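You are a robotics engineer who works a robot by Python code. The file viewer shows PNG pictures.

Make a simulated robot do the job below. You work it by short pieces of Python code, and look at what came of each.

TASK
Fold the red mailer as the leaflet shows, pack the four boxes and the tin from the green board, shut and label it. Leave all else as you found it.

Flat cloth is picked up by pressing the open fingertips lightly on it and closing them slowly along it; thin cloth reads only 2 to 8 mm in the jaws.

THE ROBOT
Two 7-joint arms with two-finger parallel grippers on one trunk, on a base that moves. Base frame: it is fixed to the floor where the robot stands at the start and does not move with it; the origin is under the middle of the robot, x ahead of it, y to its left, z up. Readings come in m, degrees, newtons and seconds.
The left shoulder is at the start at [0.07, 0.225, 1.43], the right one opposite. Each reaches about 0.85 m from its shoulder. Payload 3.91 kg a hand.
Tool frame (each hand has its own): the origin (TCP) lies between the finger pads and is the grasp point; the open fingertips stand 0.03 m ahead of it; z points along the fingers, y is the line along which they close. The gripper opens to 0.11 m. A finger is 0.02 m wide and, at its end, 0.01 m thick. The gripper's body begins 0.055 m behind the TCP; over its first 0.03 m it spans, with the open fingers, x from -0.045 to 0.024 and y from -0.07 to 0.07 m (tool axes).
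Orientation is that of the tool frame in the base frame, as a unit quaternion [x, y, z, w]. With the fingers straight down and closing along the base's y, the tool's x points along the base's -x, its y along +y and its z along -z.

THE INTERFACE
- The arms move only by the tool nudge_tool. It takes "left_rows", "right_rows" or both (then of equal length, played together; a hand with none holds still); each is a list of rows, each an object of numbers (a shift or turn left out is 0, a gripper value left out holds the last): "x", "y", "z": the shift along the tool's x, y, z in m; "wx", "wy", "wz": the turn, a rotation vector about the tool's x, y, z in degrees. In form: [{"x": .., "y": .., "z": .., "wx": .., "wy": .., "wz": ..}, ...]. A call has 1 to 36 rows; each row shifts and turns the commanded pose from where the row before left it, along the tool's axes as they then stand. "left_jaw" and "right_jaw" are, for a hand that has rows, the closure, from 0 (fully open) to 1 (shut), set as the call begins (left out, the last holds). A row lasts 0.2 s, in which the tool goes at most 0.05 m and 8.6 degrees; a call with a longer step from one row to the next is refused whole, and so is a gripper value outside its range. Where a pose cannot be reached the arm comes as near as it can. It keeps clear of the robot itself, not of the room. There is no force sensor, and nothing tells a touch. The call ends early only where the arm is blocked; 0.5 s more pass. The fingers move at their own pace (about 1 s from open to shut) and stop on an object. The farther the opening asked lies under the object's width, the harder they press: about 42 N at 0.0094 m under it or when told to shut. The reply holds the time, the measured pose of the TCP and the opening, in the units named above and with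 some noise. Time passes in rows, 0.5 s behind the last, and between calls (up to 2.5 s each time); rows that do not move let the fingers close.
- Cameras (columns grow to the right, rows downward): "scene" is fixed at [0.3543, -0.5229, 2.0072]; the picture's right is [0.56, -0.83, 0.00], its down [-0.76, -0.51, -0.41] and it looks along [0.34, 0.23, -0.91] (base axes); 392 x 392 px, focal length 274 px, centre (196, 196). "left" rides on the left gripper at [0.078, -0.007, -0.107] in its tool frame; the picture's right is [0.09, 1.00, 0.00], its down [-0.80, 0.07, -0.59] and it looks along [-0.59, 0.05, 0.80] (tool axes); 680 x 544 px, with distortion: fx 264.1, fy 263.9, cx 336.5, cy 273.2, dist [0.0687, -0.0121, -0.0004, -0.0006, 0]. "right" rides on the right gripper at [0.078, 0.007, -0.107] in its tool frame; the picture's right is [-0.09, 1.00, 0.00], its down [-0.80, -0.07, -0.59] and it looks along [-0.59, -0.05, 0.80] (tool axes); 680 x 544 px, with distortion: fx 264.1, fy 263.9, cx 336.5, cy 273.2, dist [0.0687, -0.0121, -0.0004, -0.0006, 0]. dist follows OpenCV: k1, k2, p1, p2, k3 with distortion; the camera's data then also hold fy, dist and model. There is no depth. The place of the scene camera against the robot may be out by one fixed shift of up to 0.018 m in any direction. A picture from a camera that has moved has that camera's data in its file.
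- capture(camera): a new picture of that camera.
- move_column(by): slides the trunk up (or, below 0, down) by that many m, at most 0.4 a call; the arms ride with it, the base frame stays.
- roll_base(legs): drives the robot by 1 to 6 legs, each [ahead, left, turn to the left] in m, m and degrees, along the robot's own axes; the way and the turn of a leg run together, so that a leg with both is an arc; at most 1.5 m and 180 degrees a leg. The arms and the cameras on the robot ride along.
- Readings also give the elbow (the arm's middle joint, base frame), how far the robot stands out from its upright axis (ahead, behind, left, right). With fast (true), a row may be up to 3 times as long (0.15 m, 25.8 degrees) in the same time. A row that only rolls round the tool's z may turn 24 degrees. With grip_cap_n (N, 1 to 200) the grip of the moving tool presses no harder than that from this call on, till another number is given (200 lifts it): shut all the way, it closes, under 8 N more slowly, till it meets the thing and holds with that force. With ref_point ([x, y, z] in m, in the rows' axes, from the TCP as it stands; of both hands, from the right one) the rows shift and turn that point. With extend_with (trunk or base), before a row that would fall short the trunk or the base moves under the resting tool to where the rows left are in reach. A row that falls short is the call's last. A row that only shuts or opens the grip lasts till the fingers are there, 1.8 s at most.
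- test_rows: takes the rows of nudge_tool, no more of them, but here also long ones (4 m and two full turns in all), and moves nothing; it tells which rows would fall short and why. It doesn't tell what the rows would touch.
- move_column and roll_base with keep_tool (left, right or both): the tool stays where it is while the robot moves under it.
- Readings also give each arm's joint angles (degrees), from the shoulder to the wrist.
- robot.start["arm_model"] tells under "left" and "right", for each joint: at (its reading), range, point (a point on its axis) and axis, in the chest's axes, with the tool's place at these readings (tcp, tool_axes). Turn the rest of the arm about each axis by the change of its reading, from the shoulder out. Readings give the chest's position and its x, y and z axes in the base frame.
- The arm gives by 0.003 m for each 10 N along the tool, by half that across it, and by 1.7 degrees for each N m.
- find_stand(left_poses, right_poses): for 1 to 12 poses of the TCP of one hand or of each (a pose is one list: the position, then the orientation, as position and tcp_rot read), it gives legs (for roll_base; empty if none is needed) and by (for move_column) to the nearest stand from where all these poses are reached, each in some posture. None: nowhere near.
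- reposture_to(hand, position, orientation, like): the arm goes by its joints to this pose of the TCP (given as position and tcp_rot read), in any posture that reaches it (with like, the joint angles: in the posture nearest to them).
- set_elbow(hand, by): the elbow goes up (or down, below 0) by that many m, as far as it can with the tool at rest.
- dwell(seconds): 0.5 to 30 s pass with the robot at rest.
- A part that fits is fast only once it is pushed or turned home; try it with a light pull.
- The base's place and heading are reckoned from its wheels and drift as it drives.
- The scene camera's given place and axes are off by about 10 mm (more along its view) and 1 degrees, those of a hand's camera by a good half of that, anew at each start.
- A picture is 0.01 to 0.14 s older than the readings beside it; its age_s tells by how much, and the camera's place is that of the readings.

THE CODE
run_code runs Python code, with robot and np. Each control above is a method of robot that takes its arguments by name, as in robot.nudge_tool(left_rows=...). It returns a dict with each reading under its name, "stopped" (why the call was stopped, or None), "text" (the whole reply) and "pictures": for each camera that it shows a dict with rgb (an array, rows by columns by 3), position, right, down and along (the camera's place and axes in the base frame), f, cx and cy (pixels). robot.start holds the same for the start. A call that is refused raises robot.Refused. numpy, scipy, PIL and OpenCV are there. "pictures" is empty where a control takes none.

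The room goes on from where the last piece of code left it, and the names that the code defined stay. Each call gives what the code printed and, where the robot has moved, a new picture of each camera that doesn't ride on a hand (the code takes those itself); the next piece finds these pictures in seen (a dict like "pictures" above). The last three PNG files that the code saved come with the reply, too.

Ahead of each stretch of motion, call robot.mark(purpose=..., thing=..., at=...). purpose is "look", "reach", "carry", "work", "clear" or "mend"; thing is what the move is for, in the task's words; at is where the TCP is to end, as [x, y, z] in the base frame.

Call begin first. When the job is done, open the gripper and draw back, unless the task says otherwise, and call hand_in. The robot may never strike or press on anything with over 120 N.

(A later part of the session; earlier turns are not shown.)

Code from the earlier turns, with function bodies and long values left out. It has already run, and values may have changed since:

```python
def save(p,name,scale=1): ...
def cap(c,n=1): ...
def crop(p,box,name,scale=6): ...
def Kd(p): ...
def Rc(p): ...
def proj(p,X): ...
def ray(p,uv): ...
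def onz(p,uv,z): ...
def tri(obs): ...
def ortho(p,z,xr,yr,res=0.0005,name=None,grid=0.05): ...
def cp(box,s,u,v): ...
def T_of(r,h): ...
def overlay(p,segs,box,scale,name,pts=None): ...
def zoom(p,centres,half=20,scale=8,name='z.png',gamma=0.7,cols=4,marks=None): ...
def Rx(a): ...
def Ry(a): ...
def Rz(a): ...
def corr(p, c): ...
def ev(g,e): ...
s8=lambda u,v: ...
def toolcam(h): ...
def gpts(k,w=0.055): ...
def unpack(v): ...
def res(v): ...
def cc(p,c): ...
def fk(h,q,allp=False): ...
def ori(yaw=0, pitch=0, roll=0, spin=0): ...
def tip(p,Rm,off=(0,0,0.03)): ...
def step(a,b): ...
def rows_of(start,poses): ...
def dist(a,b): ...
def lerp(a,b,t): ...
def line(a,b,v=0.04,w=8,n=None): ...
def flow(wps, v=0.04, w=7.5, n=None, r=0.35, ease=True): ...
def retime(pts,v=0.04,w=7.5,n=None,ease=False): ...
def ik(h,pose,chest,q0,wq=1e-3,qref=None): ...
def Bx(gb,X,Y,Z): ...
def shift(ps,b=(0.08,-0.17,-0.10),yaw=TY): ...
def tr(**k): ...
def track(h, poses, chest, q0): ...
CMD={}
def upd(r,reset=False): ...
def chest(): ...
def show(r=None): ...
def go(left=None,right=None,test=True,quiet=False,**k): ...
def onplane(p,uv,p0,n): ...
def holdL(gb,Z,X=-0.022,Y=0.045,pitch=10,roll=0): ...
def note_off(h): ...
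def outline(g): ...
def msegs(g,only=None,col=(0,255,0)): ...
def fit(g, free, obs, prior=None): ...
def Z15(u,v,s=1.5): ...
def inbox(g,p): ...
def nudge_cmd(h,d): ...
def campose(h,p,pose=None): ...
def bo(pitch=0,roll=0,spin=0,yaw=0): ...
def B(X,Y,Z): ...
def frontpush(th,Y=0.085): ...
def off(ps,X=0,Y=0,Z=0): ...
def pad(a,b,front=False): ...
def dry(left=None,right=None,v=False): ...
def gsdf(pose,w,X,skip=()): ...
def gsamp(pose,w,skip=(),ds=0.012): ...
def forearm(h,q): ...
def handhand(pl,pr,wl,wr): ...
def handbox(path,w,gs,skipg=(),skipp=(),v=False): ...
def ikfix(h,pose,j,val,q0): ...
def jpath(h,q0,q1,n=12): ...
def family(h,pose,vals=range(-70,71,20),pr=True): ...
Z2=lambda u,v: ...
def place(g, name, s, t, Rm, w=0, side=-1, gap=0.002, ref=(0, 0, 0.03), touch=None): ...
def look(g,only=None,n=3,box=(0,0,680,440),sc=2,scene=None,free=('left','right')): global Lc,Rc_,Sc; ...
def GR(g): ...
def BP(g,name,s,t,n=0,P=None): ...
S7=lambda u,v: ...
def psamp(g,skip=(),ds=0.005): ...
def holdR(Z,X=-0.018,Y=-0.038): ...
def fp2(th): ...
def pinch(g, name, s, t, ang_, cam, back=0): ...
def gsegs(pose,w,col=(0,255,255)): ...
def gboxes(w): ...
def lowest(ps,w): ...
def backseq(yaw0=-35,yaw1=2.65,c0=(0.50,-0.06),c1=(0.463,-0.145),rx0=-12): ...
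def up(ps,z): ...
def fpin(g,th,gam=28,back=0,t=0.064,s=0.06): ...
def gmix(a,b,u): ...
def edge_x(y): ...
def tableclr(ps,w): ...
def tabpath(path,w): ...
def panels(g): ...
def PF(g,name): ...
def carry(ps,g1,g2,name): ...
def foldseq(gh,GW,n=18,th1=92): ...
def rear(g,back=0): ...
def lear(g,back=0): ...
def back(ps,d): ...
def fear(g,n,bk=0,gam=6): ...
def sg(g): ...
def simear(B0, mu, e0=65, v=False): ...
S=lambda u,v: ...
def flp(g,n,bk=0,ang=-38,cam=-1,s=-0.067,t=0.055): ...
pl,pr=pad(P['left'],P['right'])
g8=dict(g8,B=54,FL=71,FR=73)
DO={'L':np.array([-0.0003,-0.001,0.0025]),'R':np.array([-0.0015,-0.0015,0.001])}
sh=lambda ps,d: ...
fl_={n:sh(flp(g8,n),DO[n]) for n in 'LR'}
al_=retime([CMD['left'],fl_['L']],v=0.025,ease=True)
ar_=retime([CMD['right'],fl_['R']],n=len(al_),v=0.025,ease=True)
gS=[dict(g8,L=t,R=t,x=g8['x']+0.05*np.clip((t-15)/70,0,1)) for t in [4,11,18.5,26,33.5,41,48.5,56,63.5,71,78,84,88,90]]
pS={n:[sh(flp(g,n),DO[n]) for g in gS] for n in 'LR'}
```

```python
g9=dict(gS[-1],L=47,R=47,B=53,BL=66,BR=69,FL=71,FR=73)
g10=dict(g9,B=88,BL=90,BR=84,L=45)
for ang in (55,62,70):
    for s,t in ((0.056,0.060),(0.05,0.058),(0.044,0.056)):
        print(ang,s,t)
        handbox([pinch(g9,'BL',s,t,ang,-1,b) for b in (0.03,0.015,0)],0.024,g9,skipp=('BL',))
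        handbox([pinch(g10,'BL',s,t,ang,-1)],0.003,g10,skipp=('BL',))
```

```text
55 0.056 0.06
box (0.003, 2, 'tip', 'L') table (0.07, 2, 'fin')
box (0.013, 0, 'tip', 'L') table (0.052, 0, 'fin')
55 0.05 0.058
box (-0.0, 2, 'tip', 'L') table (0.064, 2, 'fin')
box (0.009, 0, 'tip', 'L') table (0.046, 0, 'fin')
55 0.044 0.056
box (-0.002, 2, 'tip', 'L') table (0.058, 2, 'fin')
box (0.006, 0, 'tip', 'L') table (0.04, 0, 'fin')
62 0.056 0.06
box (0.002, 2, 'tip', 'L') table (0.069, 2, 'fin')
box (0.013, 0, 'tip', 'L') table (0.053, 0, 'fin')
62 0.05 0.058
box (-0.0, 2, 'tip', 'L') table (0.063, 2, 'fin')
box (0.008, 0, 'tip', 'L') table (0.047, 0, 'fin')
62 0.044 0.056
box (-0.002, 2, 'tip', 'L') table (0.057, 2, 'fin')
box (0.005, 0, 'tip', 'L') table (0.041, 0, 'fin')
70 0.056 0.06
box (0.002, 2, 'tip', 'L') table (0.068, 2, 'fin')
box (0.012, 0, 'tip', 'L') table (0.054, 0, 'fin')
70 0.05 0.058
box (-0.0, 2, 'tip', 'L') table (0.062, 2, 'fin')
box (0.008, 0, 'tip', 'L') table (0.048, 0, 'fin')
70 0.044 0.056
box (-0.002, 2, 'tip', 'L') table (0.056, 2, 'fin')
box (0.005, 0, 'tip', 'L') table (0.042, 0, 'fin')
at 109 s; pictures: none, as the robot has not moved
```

```python
gR=[dict(gS[-1],L=t,R=t) for t in (85,77,69,61,54,50)]
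pR={n:[sh(flp(g,n),DO[n]) for g in gR] for n in 'LR'}
g9=dict(g9,L=50,R=50)
def blp(g,bk=0): return pinch(g,'BL',0.052,0.058,62,-1,bk)
a=pR['L'][-1]; e=blp(g9,0.052)
mid=lerp(back(a,0.055),e,0.5); mid=(mid[0]+np.array([-0.01,0.0,0.045]),mid[1])
pl=[a,a]+flow([a,back(a,0.06),mid,e],v=0.04,w=8)
print(len(pl)); handbox(pl[3:],0.026,g9,v=True)
dry(pR['L']+pl+line(e,blp(g9),n=3)+[blp(gmix(g9,dict(g9,B=88,BL=90),u)) for u in np.linspace(0,1,7)],pR['R'],v=True)
handhand(pR['L']+pl,pR['R'],0.03,0.003)
```

```text
12
   (0.013, 0, 'tip', 'Li', 0.128, 'fin')
   (0.01, 1, 'tip', 'Li', 0.132, 'fin')
   (0.015, 2, 'tip', 'Li', 0.143, 'fin')
   (0.022, 3, 'tip', 'Li', 0.151, 'fin')
   (0.024, 4, 'tip', 'Li', 0.151, 'fin')
   (0.024, 5, 'tip', 'Li', 0.143, 'fin')
   (0.022, 6, 'tip', 'Li', 0.132, 'fin')
   (0.021, 7, 'tip', 'Li', 0.12, 'fin')
   (0.02, 8, 'tip', 'Li', 0.114, 'fin')
box (0.01, 1, 'tip', 'Li') table (0.114, 8, 'fin')
every row is in reach
left 28 end [ 39.  41. -82.  97. -31. -53. 109.   0.] min [-48.  24. -82.  54. -84. -53.  25.   0.] max [ 59.  55.  10. 125.  25.  -4. 112.   0.]
[[-26.  33. -35. 125.  25. -52.  25.   0.]
 [-33.  34. -20. 125.   1. -44.  45.   0.]
 [-36.  36. -10. 123. -13. -34.  58.   0.]
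 [-38.  37.  -5. 119. -21. -22.  67.   0.]
 [-38.  38.  -2. 115. -25. -12.  72.   0.]
 [-38.  38.  -0. 112. -27.  -6.  74.   0.]
 [-38.  38.  -0. 112. -27.  -6.  74.   0.]
 [-38.  38.  -0. 112. -27.  -6.  74.   0.]
 [-43.  40.   4. 115. -28.  -4.  75.   0.]
 [-48.  44.  10. 120. -31.  -5.  80.   0.]
 [-39.  50.   7. 121. -40. -11.  87.   0.]
 [-23.  55.  -2. 119. -50. -15.  95.   0.]
 [ -5.  55. -13. 115. -62. -18. 101.   0.]
 [ 12.  49. -23. 106. -74. -21. 104.   0.]
 [ 25.  43. -31.  95. -83. -24. 103.   0.]
 [ 41.  39. -49.  82. -84. -19. 102.   0.]
 [ 55.  32. -65.  67. -84. -13.  98.   0.]
 [ 59.  27. -71.  59. -84. -10.  96.   0.]
 [ 58.  26. -72.  58. -82. -11.  95.   0.]
 [ 57.  25. -72.  56. -80. -11.  93.   0.]
 [ 55.  24. -73.  54. -78. -11.  92.   0.]
 [ 55.  24. -73.  54. -78. -11.  92.   0.]
 [ 52.  30. -72.  67. -73. -18. 100.   0.]
 [ 49.  33. -72.  77. -68. -25. 106.   0.]
 [ 46.  36. -73.  84. -62. -32. 110.   0.]
 [ 43.  39. -75.  90. -54. -40. 112.   0.]
 [ 41.  40. -77.  94. -45. -47. 112.   0.]
 [ 39.  41. -82.  97. -31. -53. 109.   0.]]
right 28 end [-38.  35.  -3. 113. -25.  -9.  71.   0.] min [-38.  28. -40. 113. -25. -52.  16.   0.] max [-24.  35.  -3. 125.  36.  -9.  71.   0.]
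[[-24.  28. -40. 123.  36. -52.  16.   0.]
 [-31.  31. -26. 125.  10. -46.  37.   0.]
 [-35.  32. -15. 123.  -8. -37.  52.   0.]
 [-37.  33.  -8. 120. -18. -25.  63.   0.]
 [-38.  35.  -5. 116. -23. -15.  69.   0.]
 [-38.  35.  -3. 113. -25.  -9.  71.   0.]
 [-38.  35.  -3. 113. -25.  -9.  71.   0.]
 [-38.  35.  -3. 113. -25.  -9.  71.   0.]
 [-38.  35.  -3. 113. -25.  -9.  71.   0.]
 [-38.  35.  -3. 113. -25.  -9.  71.   0.]
 [-38.  35.  -3. 113. -25.  -9.  71.   0.]
 [-38.  35.  -3. 113. -25.  -9.  71.   0.]
 [-38.  35.  -3. 113. -25.  -9.  71.   0.]
 [-38.  35.  -3. 113. -25.  -9.  71.   0.]
 [-38.  35.  -3. 113. -25.  -9.  71.   0.]
 [-38.  35.  -3. 113. -25.  -9.  71.   0.]
 [-38.  35.  -3. 113. -25.  -9.  71.   0.]
 [-38.  35.  -3. 113. -25.  -9.  71.   0.]
 [-38.  35.  -3. 113. -25.  -9.  71.   0.]
 [-38.  35.  -3. 113. -25.  -9.  71.   0.]
 [-38.  35.  -3. 113. -25.  -9.  71.   0.]
 [-38.  35.  -3. 113. -25.  -9.  71.   0.]
 [-38.  35.  -3. 113. -25.  -9.  71.   0.]
 [-38.  35.  -3. 113. -25.  -9.  71.   0.]
 [-38.  35.  -3. 113. -25.  -9.  71.   0.]
 [-38.  35.  -3. 113. -25.  -9.  71.   0.]
 [-38.  35.  -3. 113. -25.  -9.  71.   0.]
 [-38.  35.  -3. 113. -25.  -9.  71.   0.]]
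hands (np.float64(0.158), 0, 'body', 'body')
at 109 s; pictures: scene
```

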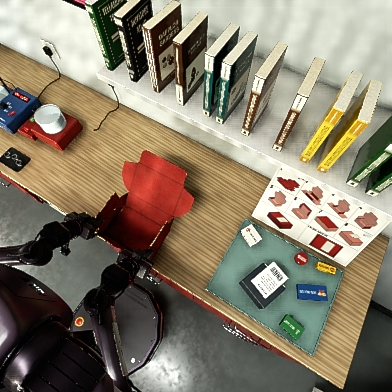

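```python
robot.mark(purpose='work',thing='side walls of the red mailer',at=[float(v) for v in pR['R'][-1][0]])
go(pR['L'],pR['R'],quiet=True)
robot.mark(purpose='reach',thing='back left ear of the red mailer',at=[float(v) for v in blp(g9)[0]])
go(pl,None,left_jaw=0.77)
look(g9,None,free=(),scene=(60,140,240,320),box=(0,0,680,440))
```

```text
EXTRA ["left joints allow a turn about the tool's z of: [270.0, -120.0]", "right joints allow a turn about the tool's z of: [120.0, -270.0]"]
EXTRA ["left joints allow a turn about the tool's z of: [300.0, -70.0]"]
left pos [0.576 0.018 0.982] meas-cmd mm [ 0.6 -0.4 -2.8] deg [0.3 0.2 0. ] w 0.0251 q [ 59  28 -71  61 -84 -11  97]
right pos [ 0.447 -0.34   0.961] meas-cmd mm [ 0.3  0.3 -0.6] deg [-0.  -0.  -0.1] w 0.0021 q [-38  39  -6 114 -21  -8  73]
t 114.7 stopped None base [0.0785, -0.167, 2.9] chest [0.0848, -0.1686, 1.4301]
at 115 s; pictures: scene, a.png, b.png, s.png
```

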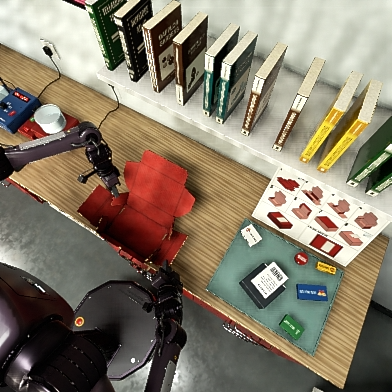

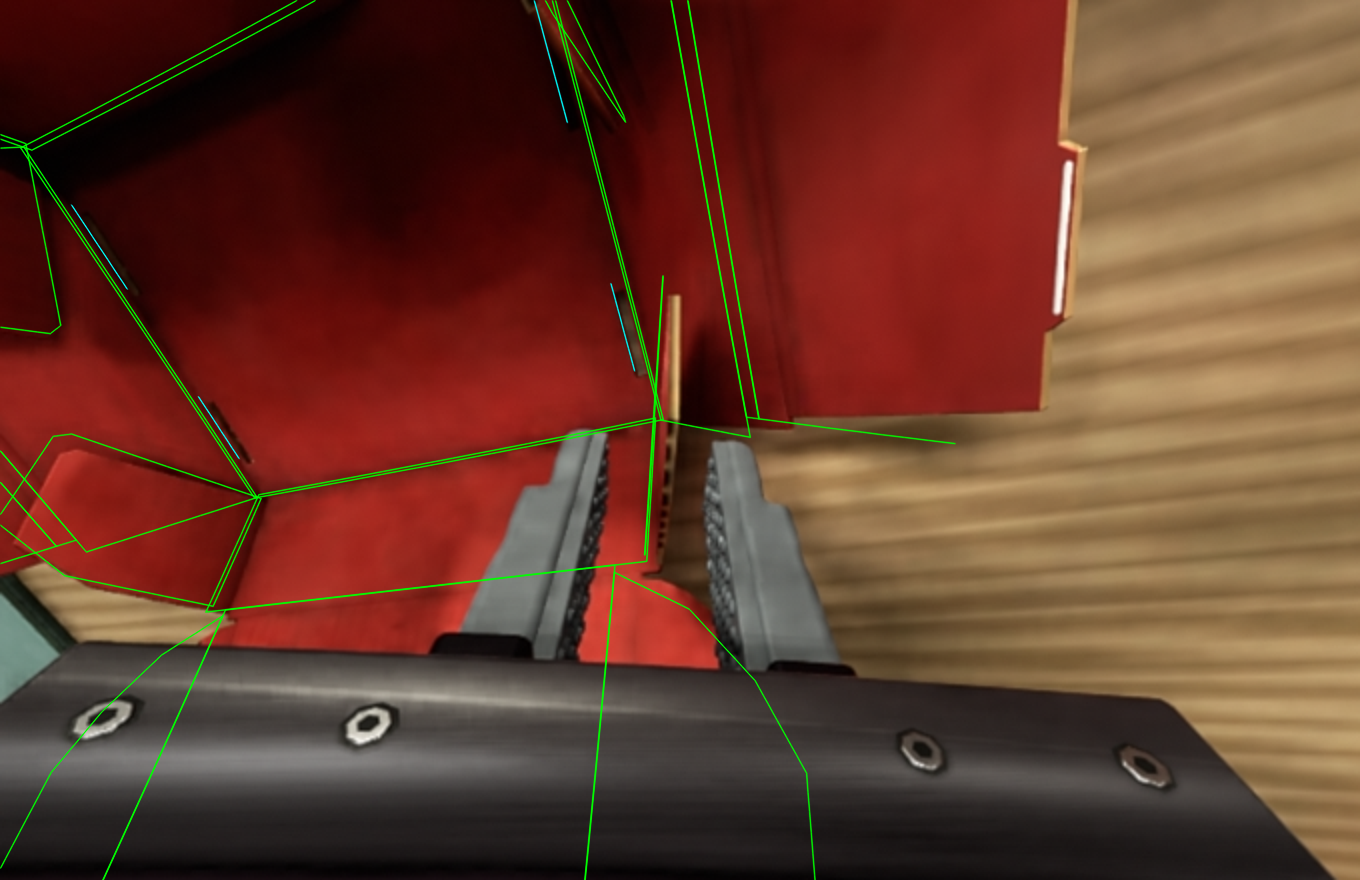

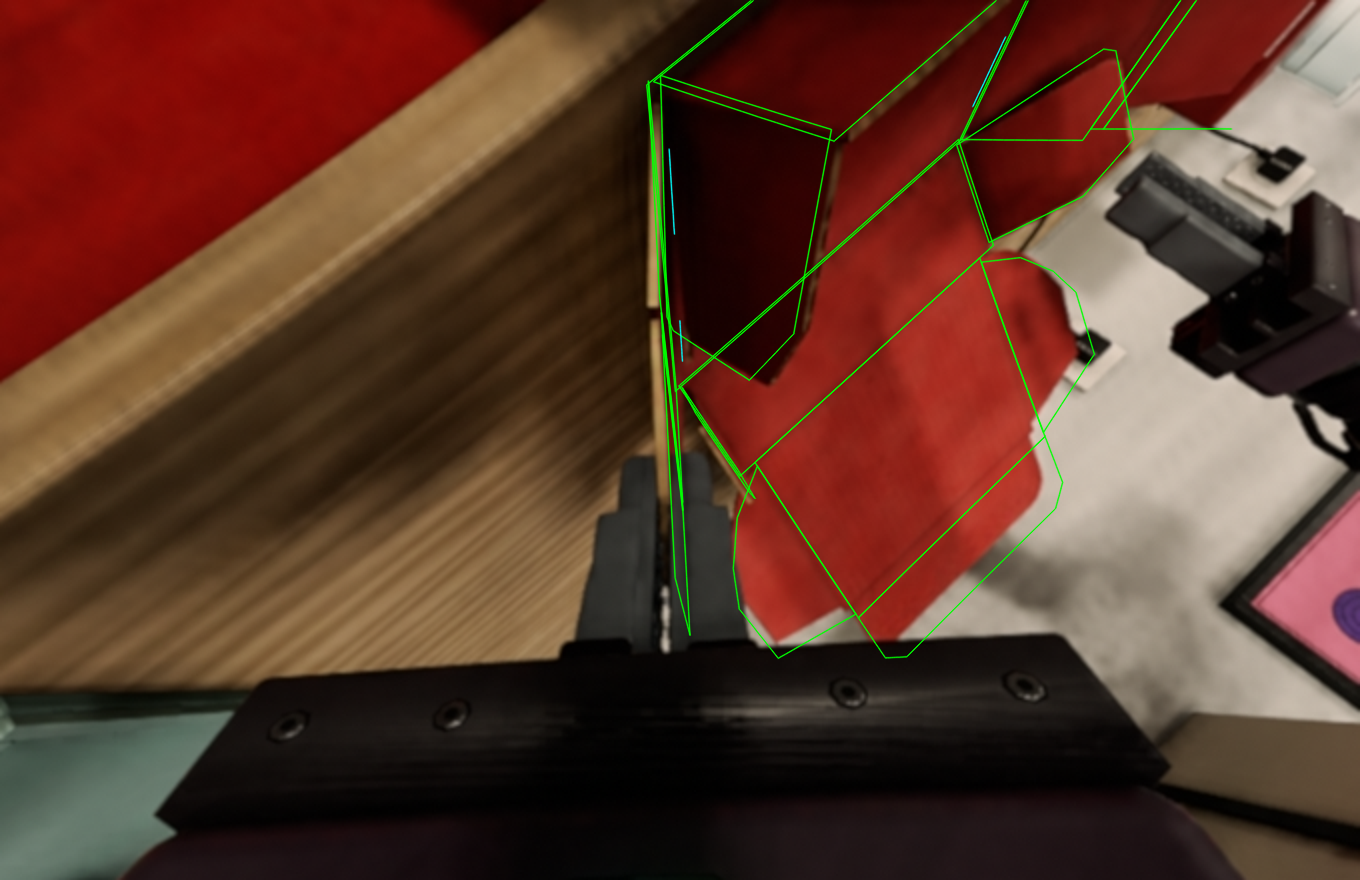

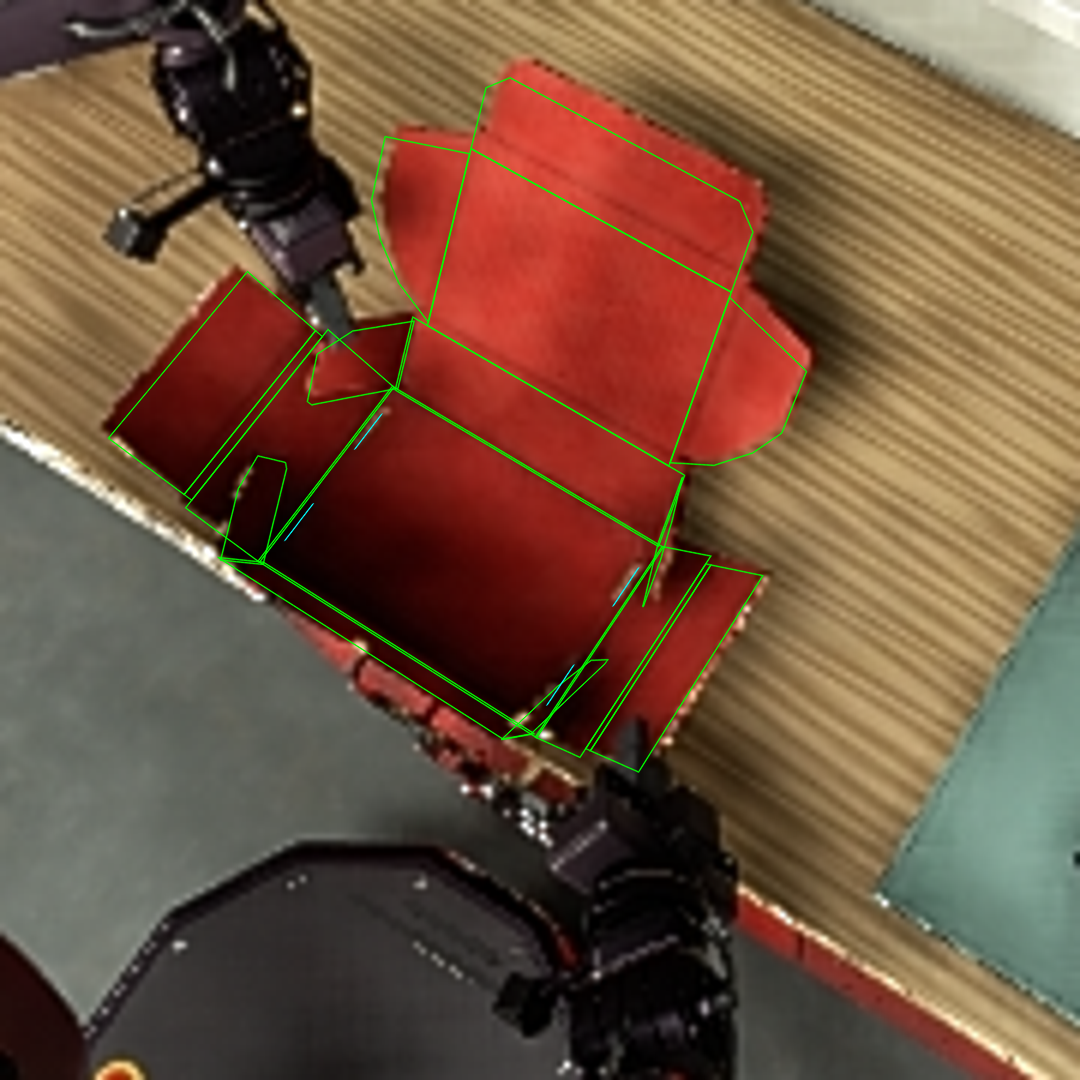

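```python
g=g9
obs=[(Lc,'floor',g['s1'],g['ys'],*Z2(621,292)),(Lc,'floor',g['s2'],g['ys'],*Z2(642,374)),(Lc,'floor',g['s1'],-g['ys'],*Z2(213,403)),(Lc,'floor',g['s2'],-g['ys'],*Z2(250,460)),
(Lc,'Li',g['bi'],g['hi'],*Z2(1042,409)),(Lc,'L',g['bo'],g['H'],*Z2(785,428)),(Lc,'BL',g['ht'],g['le'],*Z2(670,296)),(Lc,'BL',0.0635,0,*Z2(652,570)),
(Lc,'BR',g['hb'],g['le'],*Z2(58,456)),(Lc,'BR',0.0635,0,*Z2(218,610)),
(Rc_,'BL',g['hb'],g['le'],*Z2(1116,59)),(Rc_,'FR',g['ht'],g['le'],*Z2(768,384)),(Rc_,'FR',0.0635,g['le']-0.024,*Z2(808,328)),(Rc_,'FR',0.0635,0,*Z2(838,145)),
(Rc_,'DL',g['d2'],g['dh'],*Z2(1076,345))]
g9b=fit(g9,['x','y','yaw','B','BL','BR','L','FR','F'],obs)
look(g9b,None,free=(),scene=None,box=(0,0,680,440))
```

```text
{'x': 0.5074, 'y': -0.1303, 'yaw': 3.421, 'B': 57.195, 'BL': 67.1408, 'BR': 55.3725, 'L': 43.2677, 'FR': 77.3674, 'F': 74.5227} res [ -0.4  -5.1   1.2  -2.2  -2.3  -0.6  -0.5   1.7  -1.2  -1.8  -0.2  -1.4  -4.1  32.2   0.3 -10.7   6.6  -2.6  -2.2  -1.4   1.1 -11.8  -1.9  -5.5  -1.5   1.6
  -1.9  -1.8  22.3   0.1]
at 115 s; pictures: a.png, b.png
```

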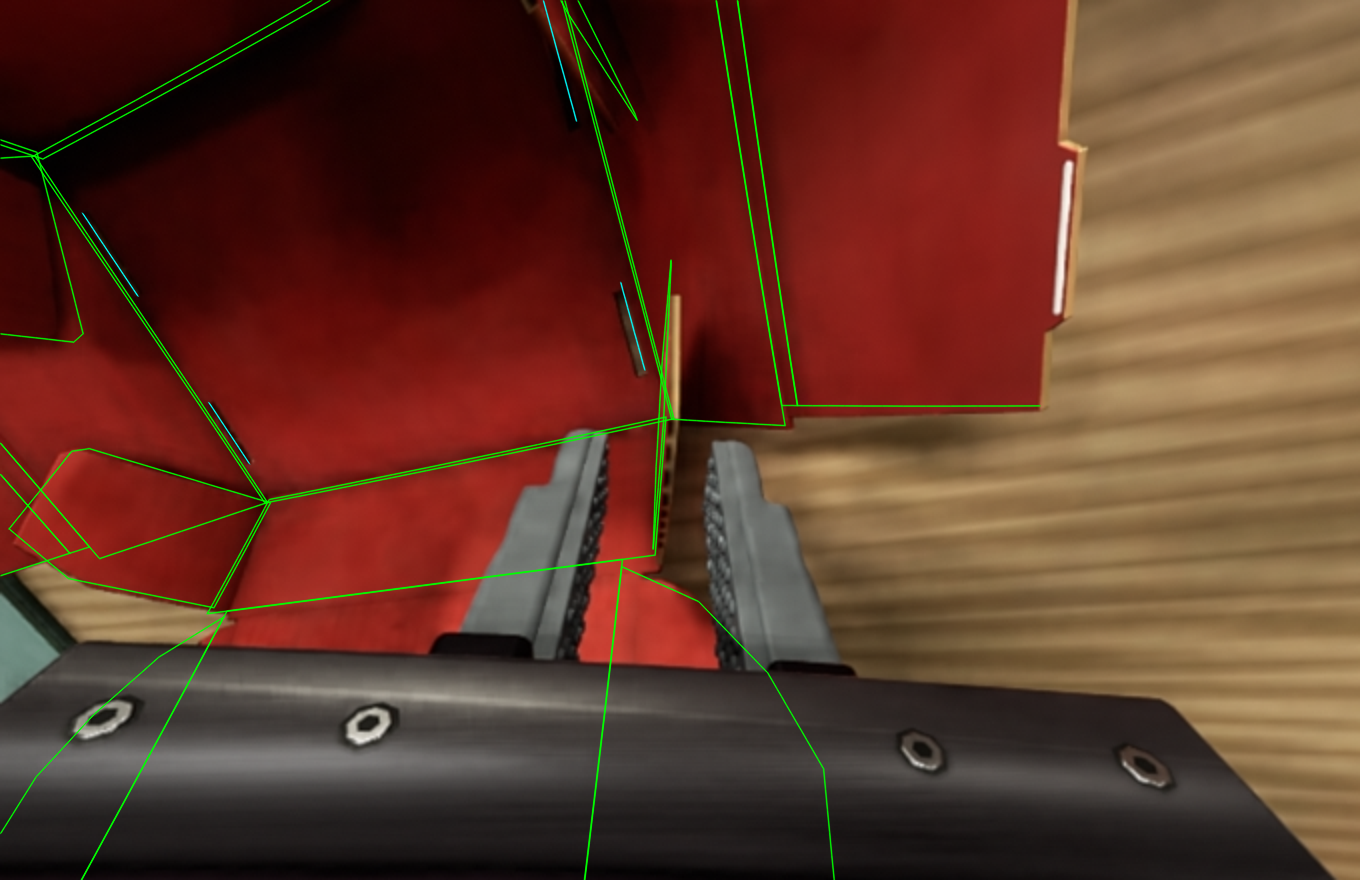

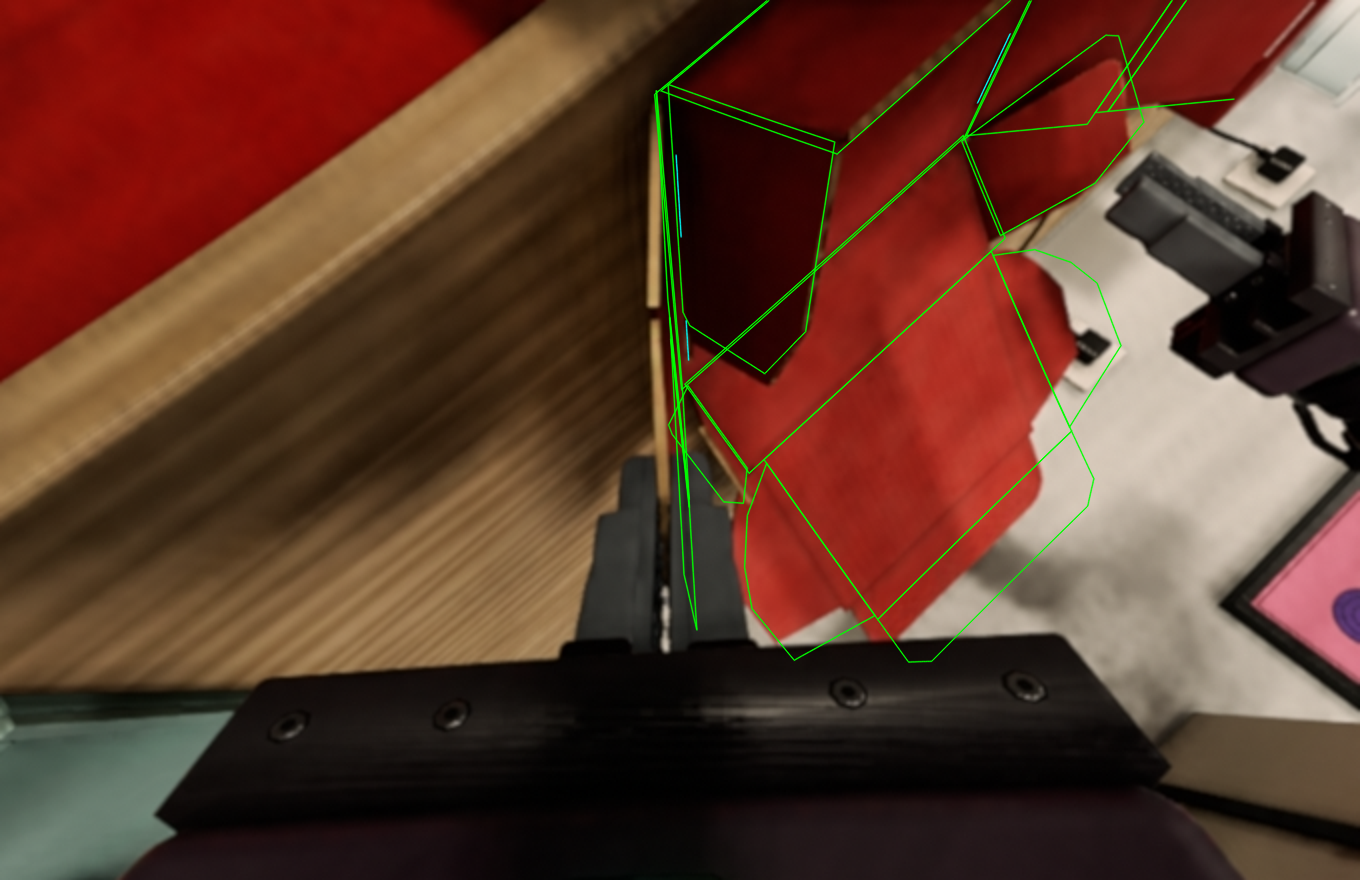

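```python
obs[6]=(obs[6][0],'BL',g['hb'],g['le'],*Z2(669,296))
g9b=fit(g9,['x','y','yaw','B','BL','BR','L','FR','F','lid'],obs)
look(g9b,None,free=(),scene=None,box=(0,0,680,440))
```

```text
{'x': 0.5087, 'y': -0.1317, 'yaw': 2.9083, 'B': 50.885, 'BL': 66.5658, 'BR': 61.8952, 'L': 40.5929, 'FR': 78.222, 'F': 74.0981, 'lid': -2.4433} res [-1.5 -1.2 -0.2  1.2 -3.4  0.  -1.7  2.2  1.2  1.9  0.8  1.7  0.3 -3.   1.6 -3.7  1.   0.1  4.1  1.5 -0.8  0.6 -1.5 -5.1 -1.4  1.8 -2.9 -1.7  0.3  4.9]
at 115 s; pictures: a.png, b.png
```

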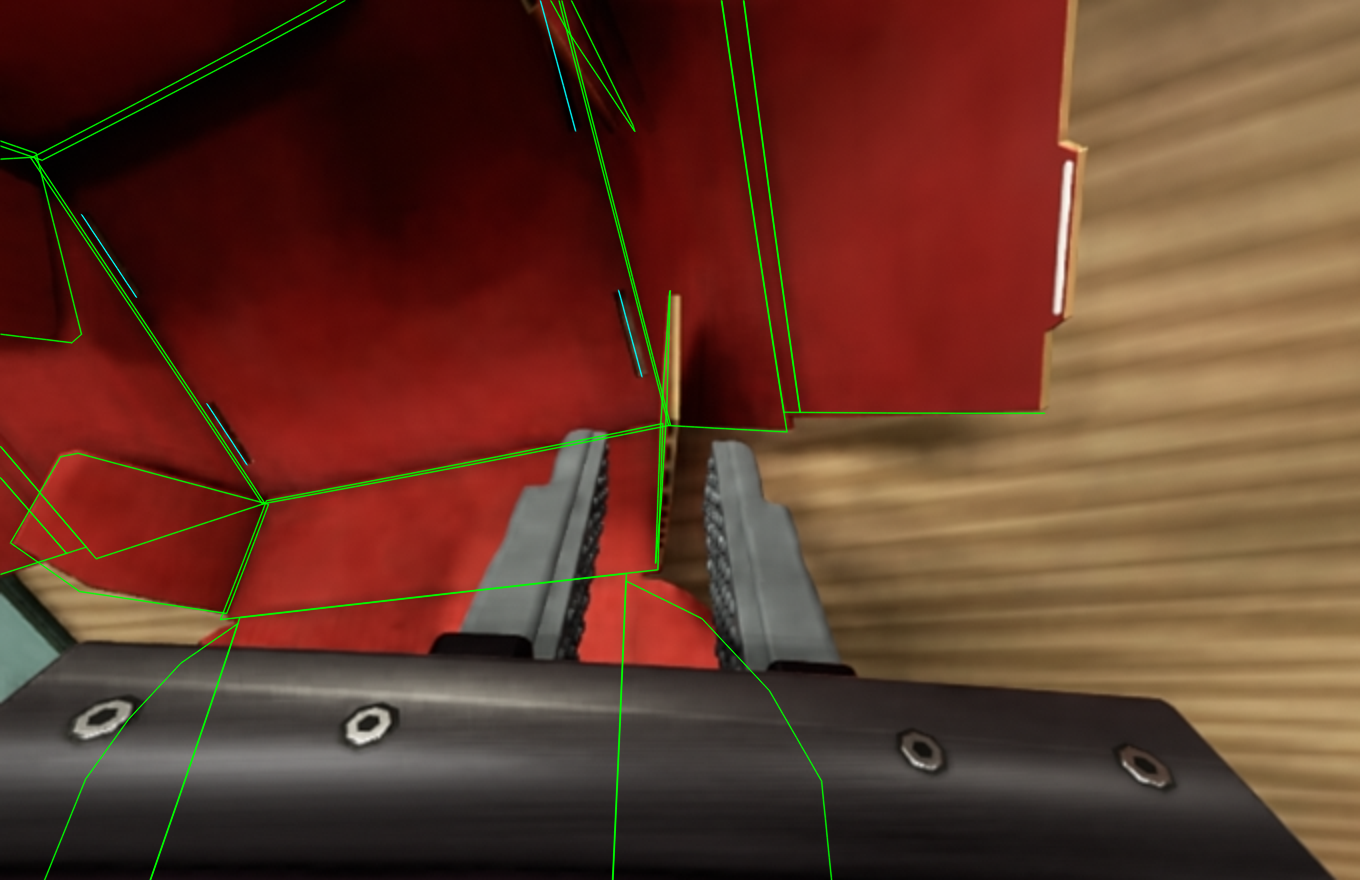

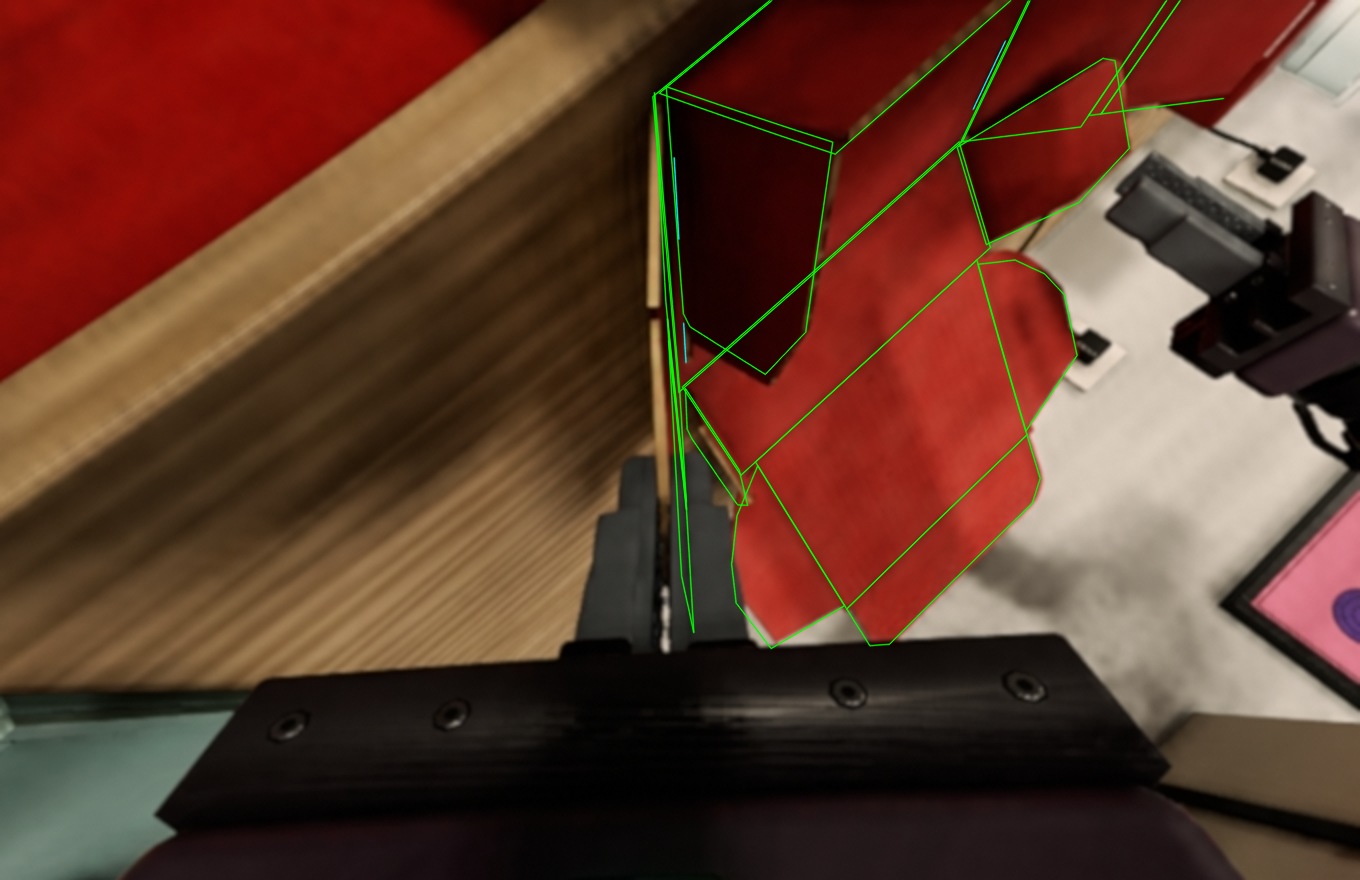

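```python
g9=dict(g9b,BR=66)
dL=np.array([0.0005,0,-0.0022])
e=sh(blp(g9),-dL)
pl=retime([CMD['left'],e],v=0.025,ease=True); handbox(pl,0.025,g9,skipp=('BL',))
go(pl,None,quiet=True); go([CMD['left']],None,left_jaw=1)
look(g9,None,free=(),scene=None,box=(0,0,680,440))
```

```text
box (0.008, 2, 'tip', 'L') table (0.067, 2, 'fin')
EXTRA ["left joints allow a turn about the tool's z of: [300.0, -80.0]"]
EXTRA ["left joints allow a turn about the tool's z of: [300.0, -80.0]"]
left pos [0.57  0.01  0.935] meas-cmd mm [-0.5  0.3 -2.8] deg [-0.1  0.   0.1] w 0.0024 q [ 60  23 -82  52 -76  -3  95]
right pos [ 0.447 -0.34   0.961] meas-cmd mm [ 0.2  0.2 -0.8] deg [ 0.1 -0.1 -0.1] w 0.0021 q [-38  39  -6 114 -21  -8  73]
t 117.4 stopped None base [0.0785, -0.167, 2.9] chest [0.0842, -0.1679, 1.4302]
at 117 s; pictures: scene, a.png, b.png
```

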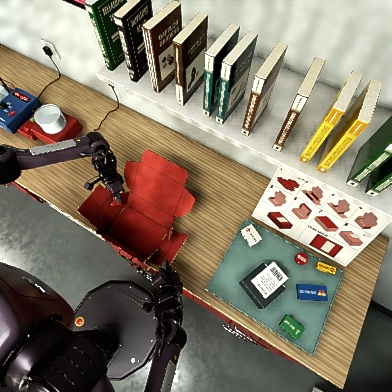

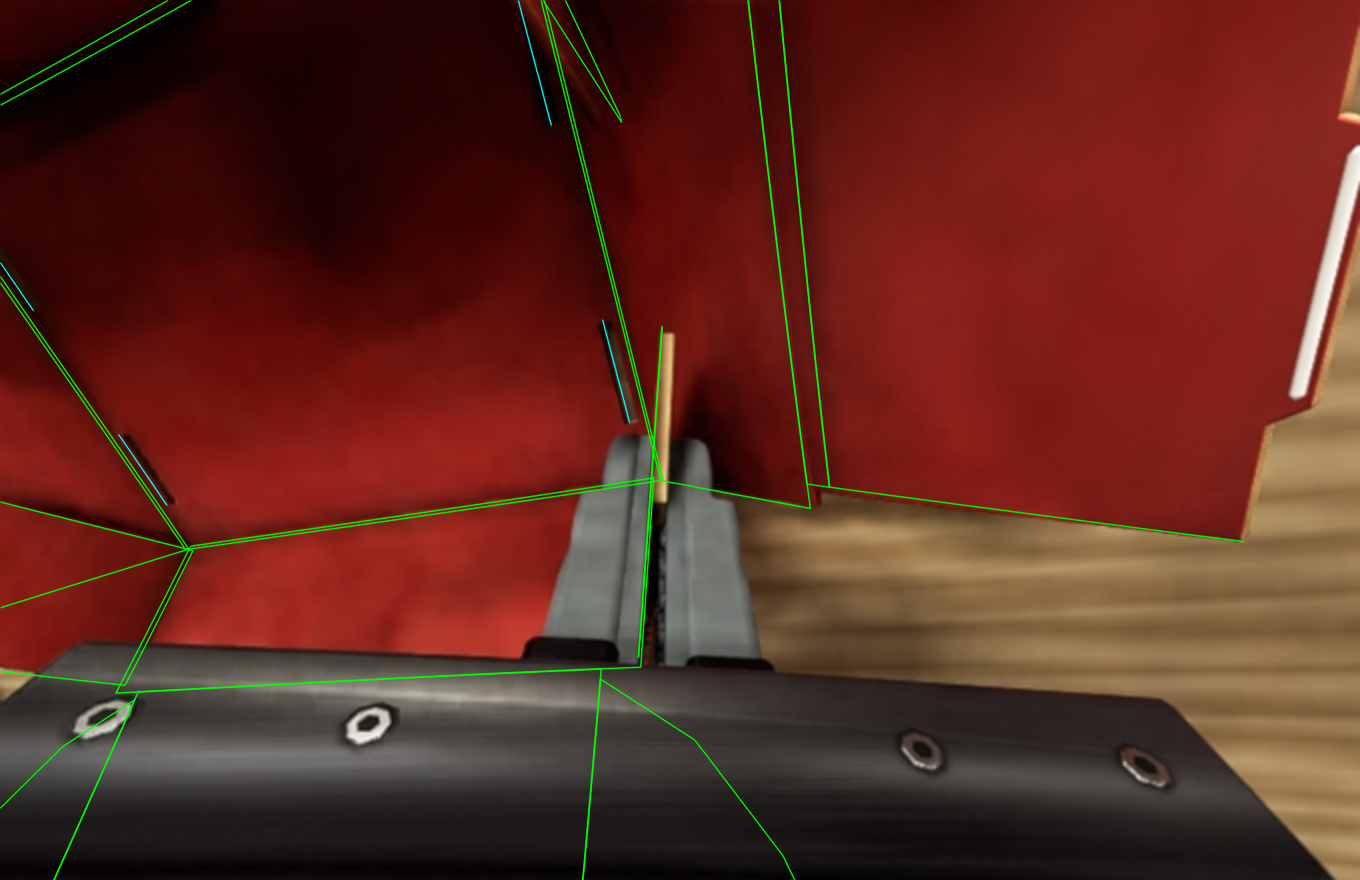

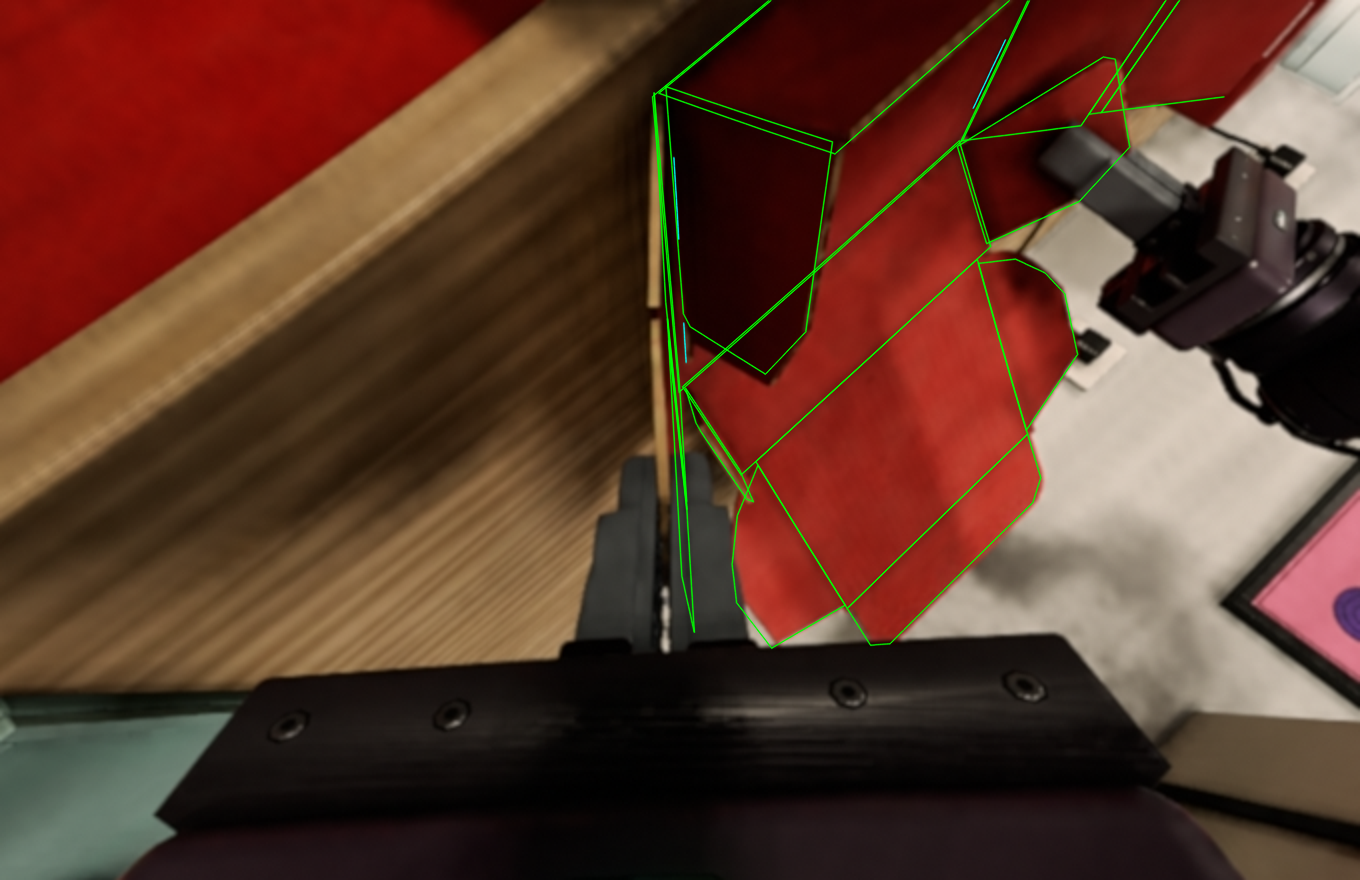

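```python
dL=np.array([-0.0003,0.0003,-0.0027]); hL=sh(CMD['left'],dL)
gW=[dict(g9,lid=0,B=g9['B']+(87-g9['B'])*u,BL=g9['BL']+(90-g9['BL'])*min(1,1.4*u)) for u in (0.09,0.24,0.40,0.56,0.72,0.86,0.96,1)]
pl=[sh(carry(hL,g9,g,'BL'),-dL*(1-0.3*i/7)) for i,g in enumerate(gW)]
handbox(pl,0.003,gW,skipp=('BL',)); handhand(pl,None,0.003,0.003)
robot.mark(purpose='work',thing='back wall of the red mailer',at=[float(v) for v in pl[-1][0]])
go(pl,None)
g10=dict(gW[-1],BR=84)
look(g10,None,free=(),scene=(60,140,240,320),box=(0,0,680,440))
```

```text
box (0.013, 7, 'tip', 'L') table (0.051, 7, 'fin')
hands (np.float64(0.243), 7, 'body', 'tip')
EXTRA ["left joints allow a turn about the tool's z of: [330.0, -190.0]"]
left pos [ 0.525 -0.015  0.918] meas-cmd mm [-0.   0.2  0.3] deg [ 0.1 -0.3  0. ] w 0.002 q [ 47  41 -90  97 -35 -50 118]
right pos [ 0.447 -0.34   0.961] meas-cmd mm [ 0.1  0.3 -0.9] deg [-0.  -0.2 -0.1] w 0.0021 q [-38  39  -6 113 -21  -8  73]
t 119.3 stopped None base [0.0785, -0.167, 2.9] chest [0.0849, -0.1686, 1.4297]
at 119 s; pictures: scene, a.png, b.png, s.png
```

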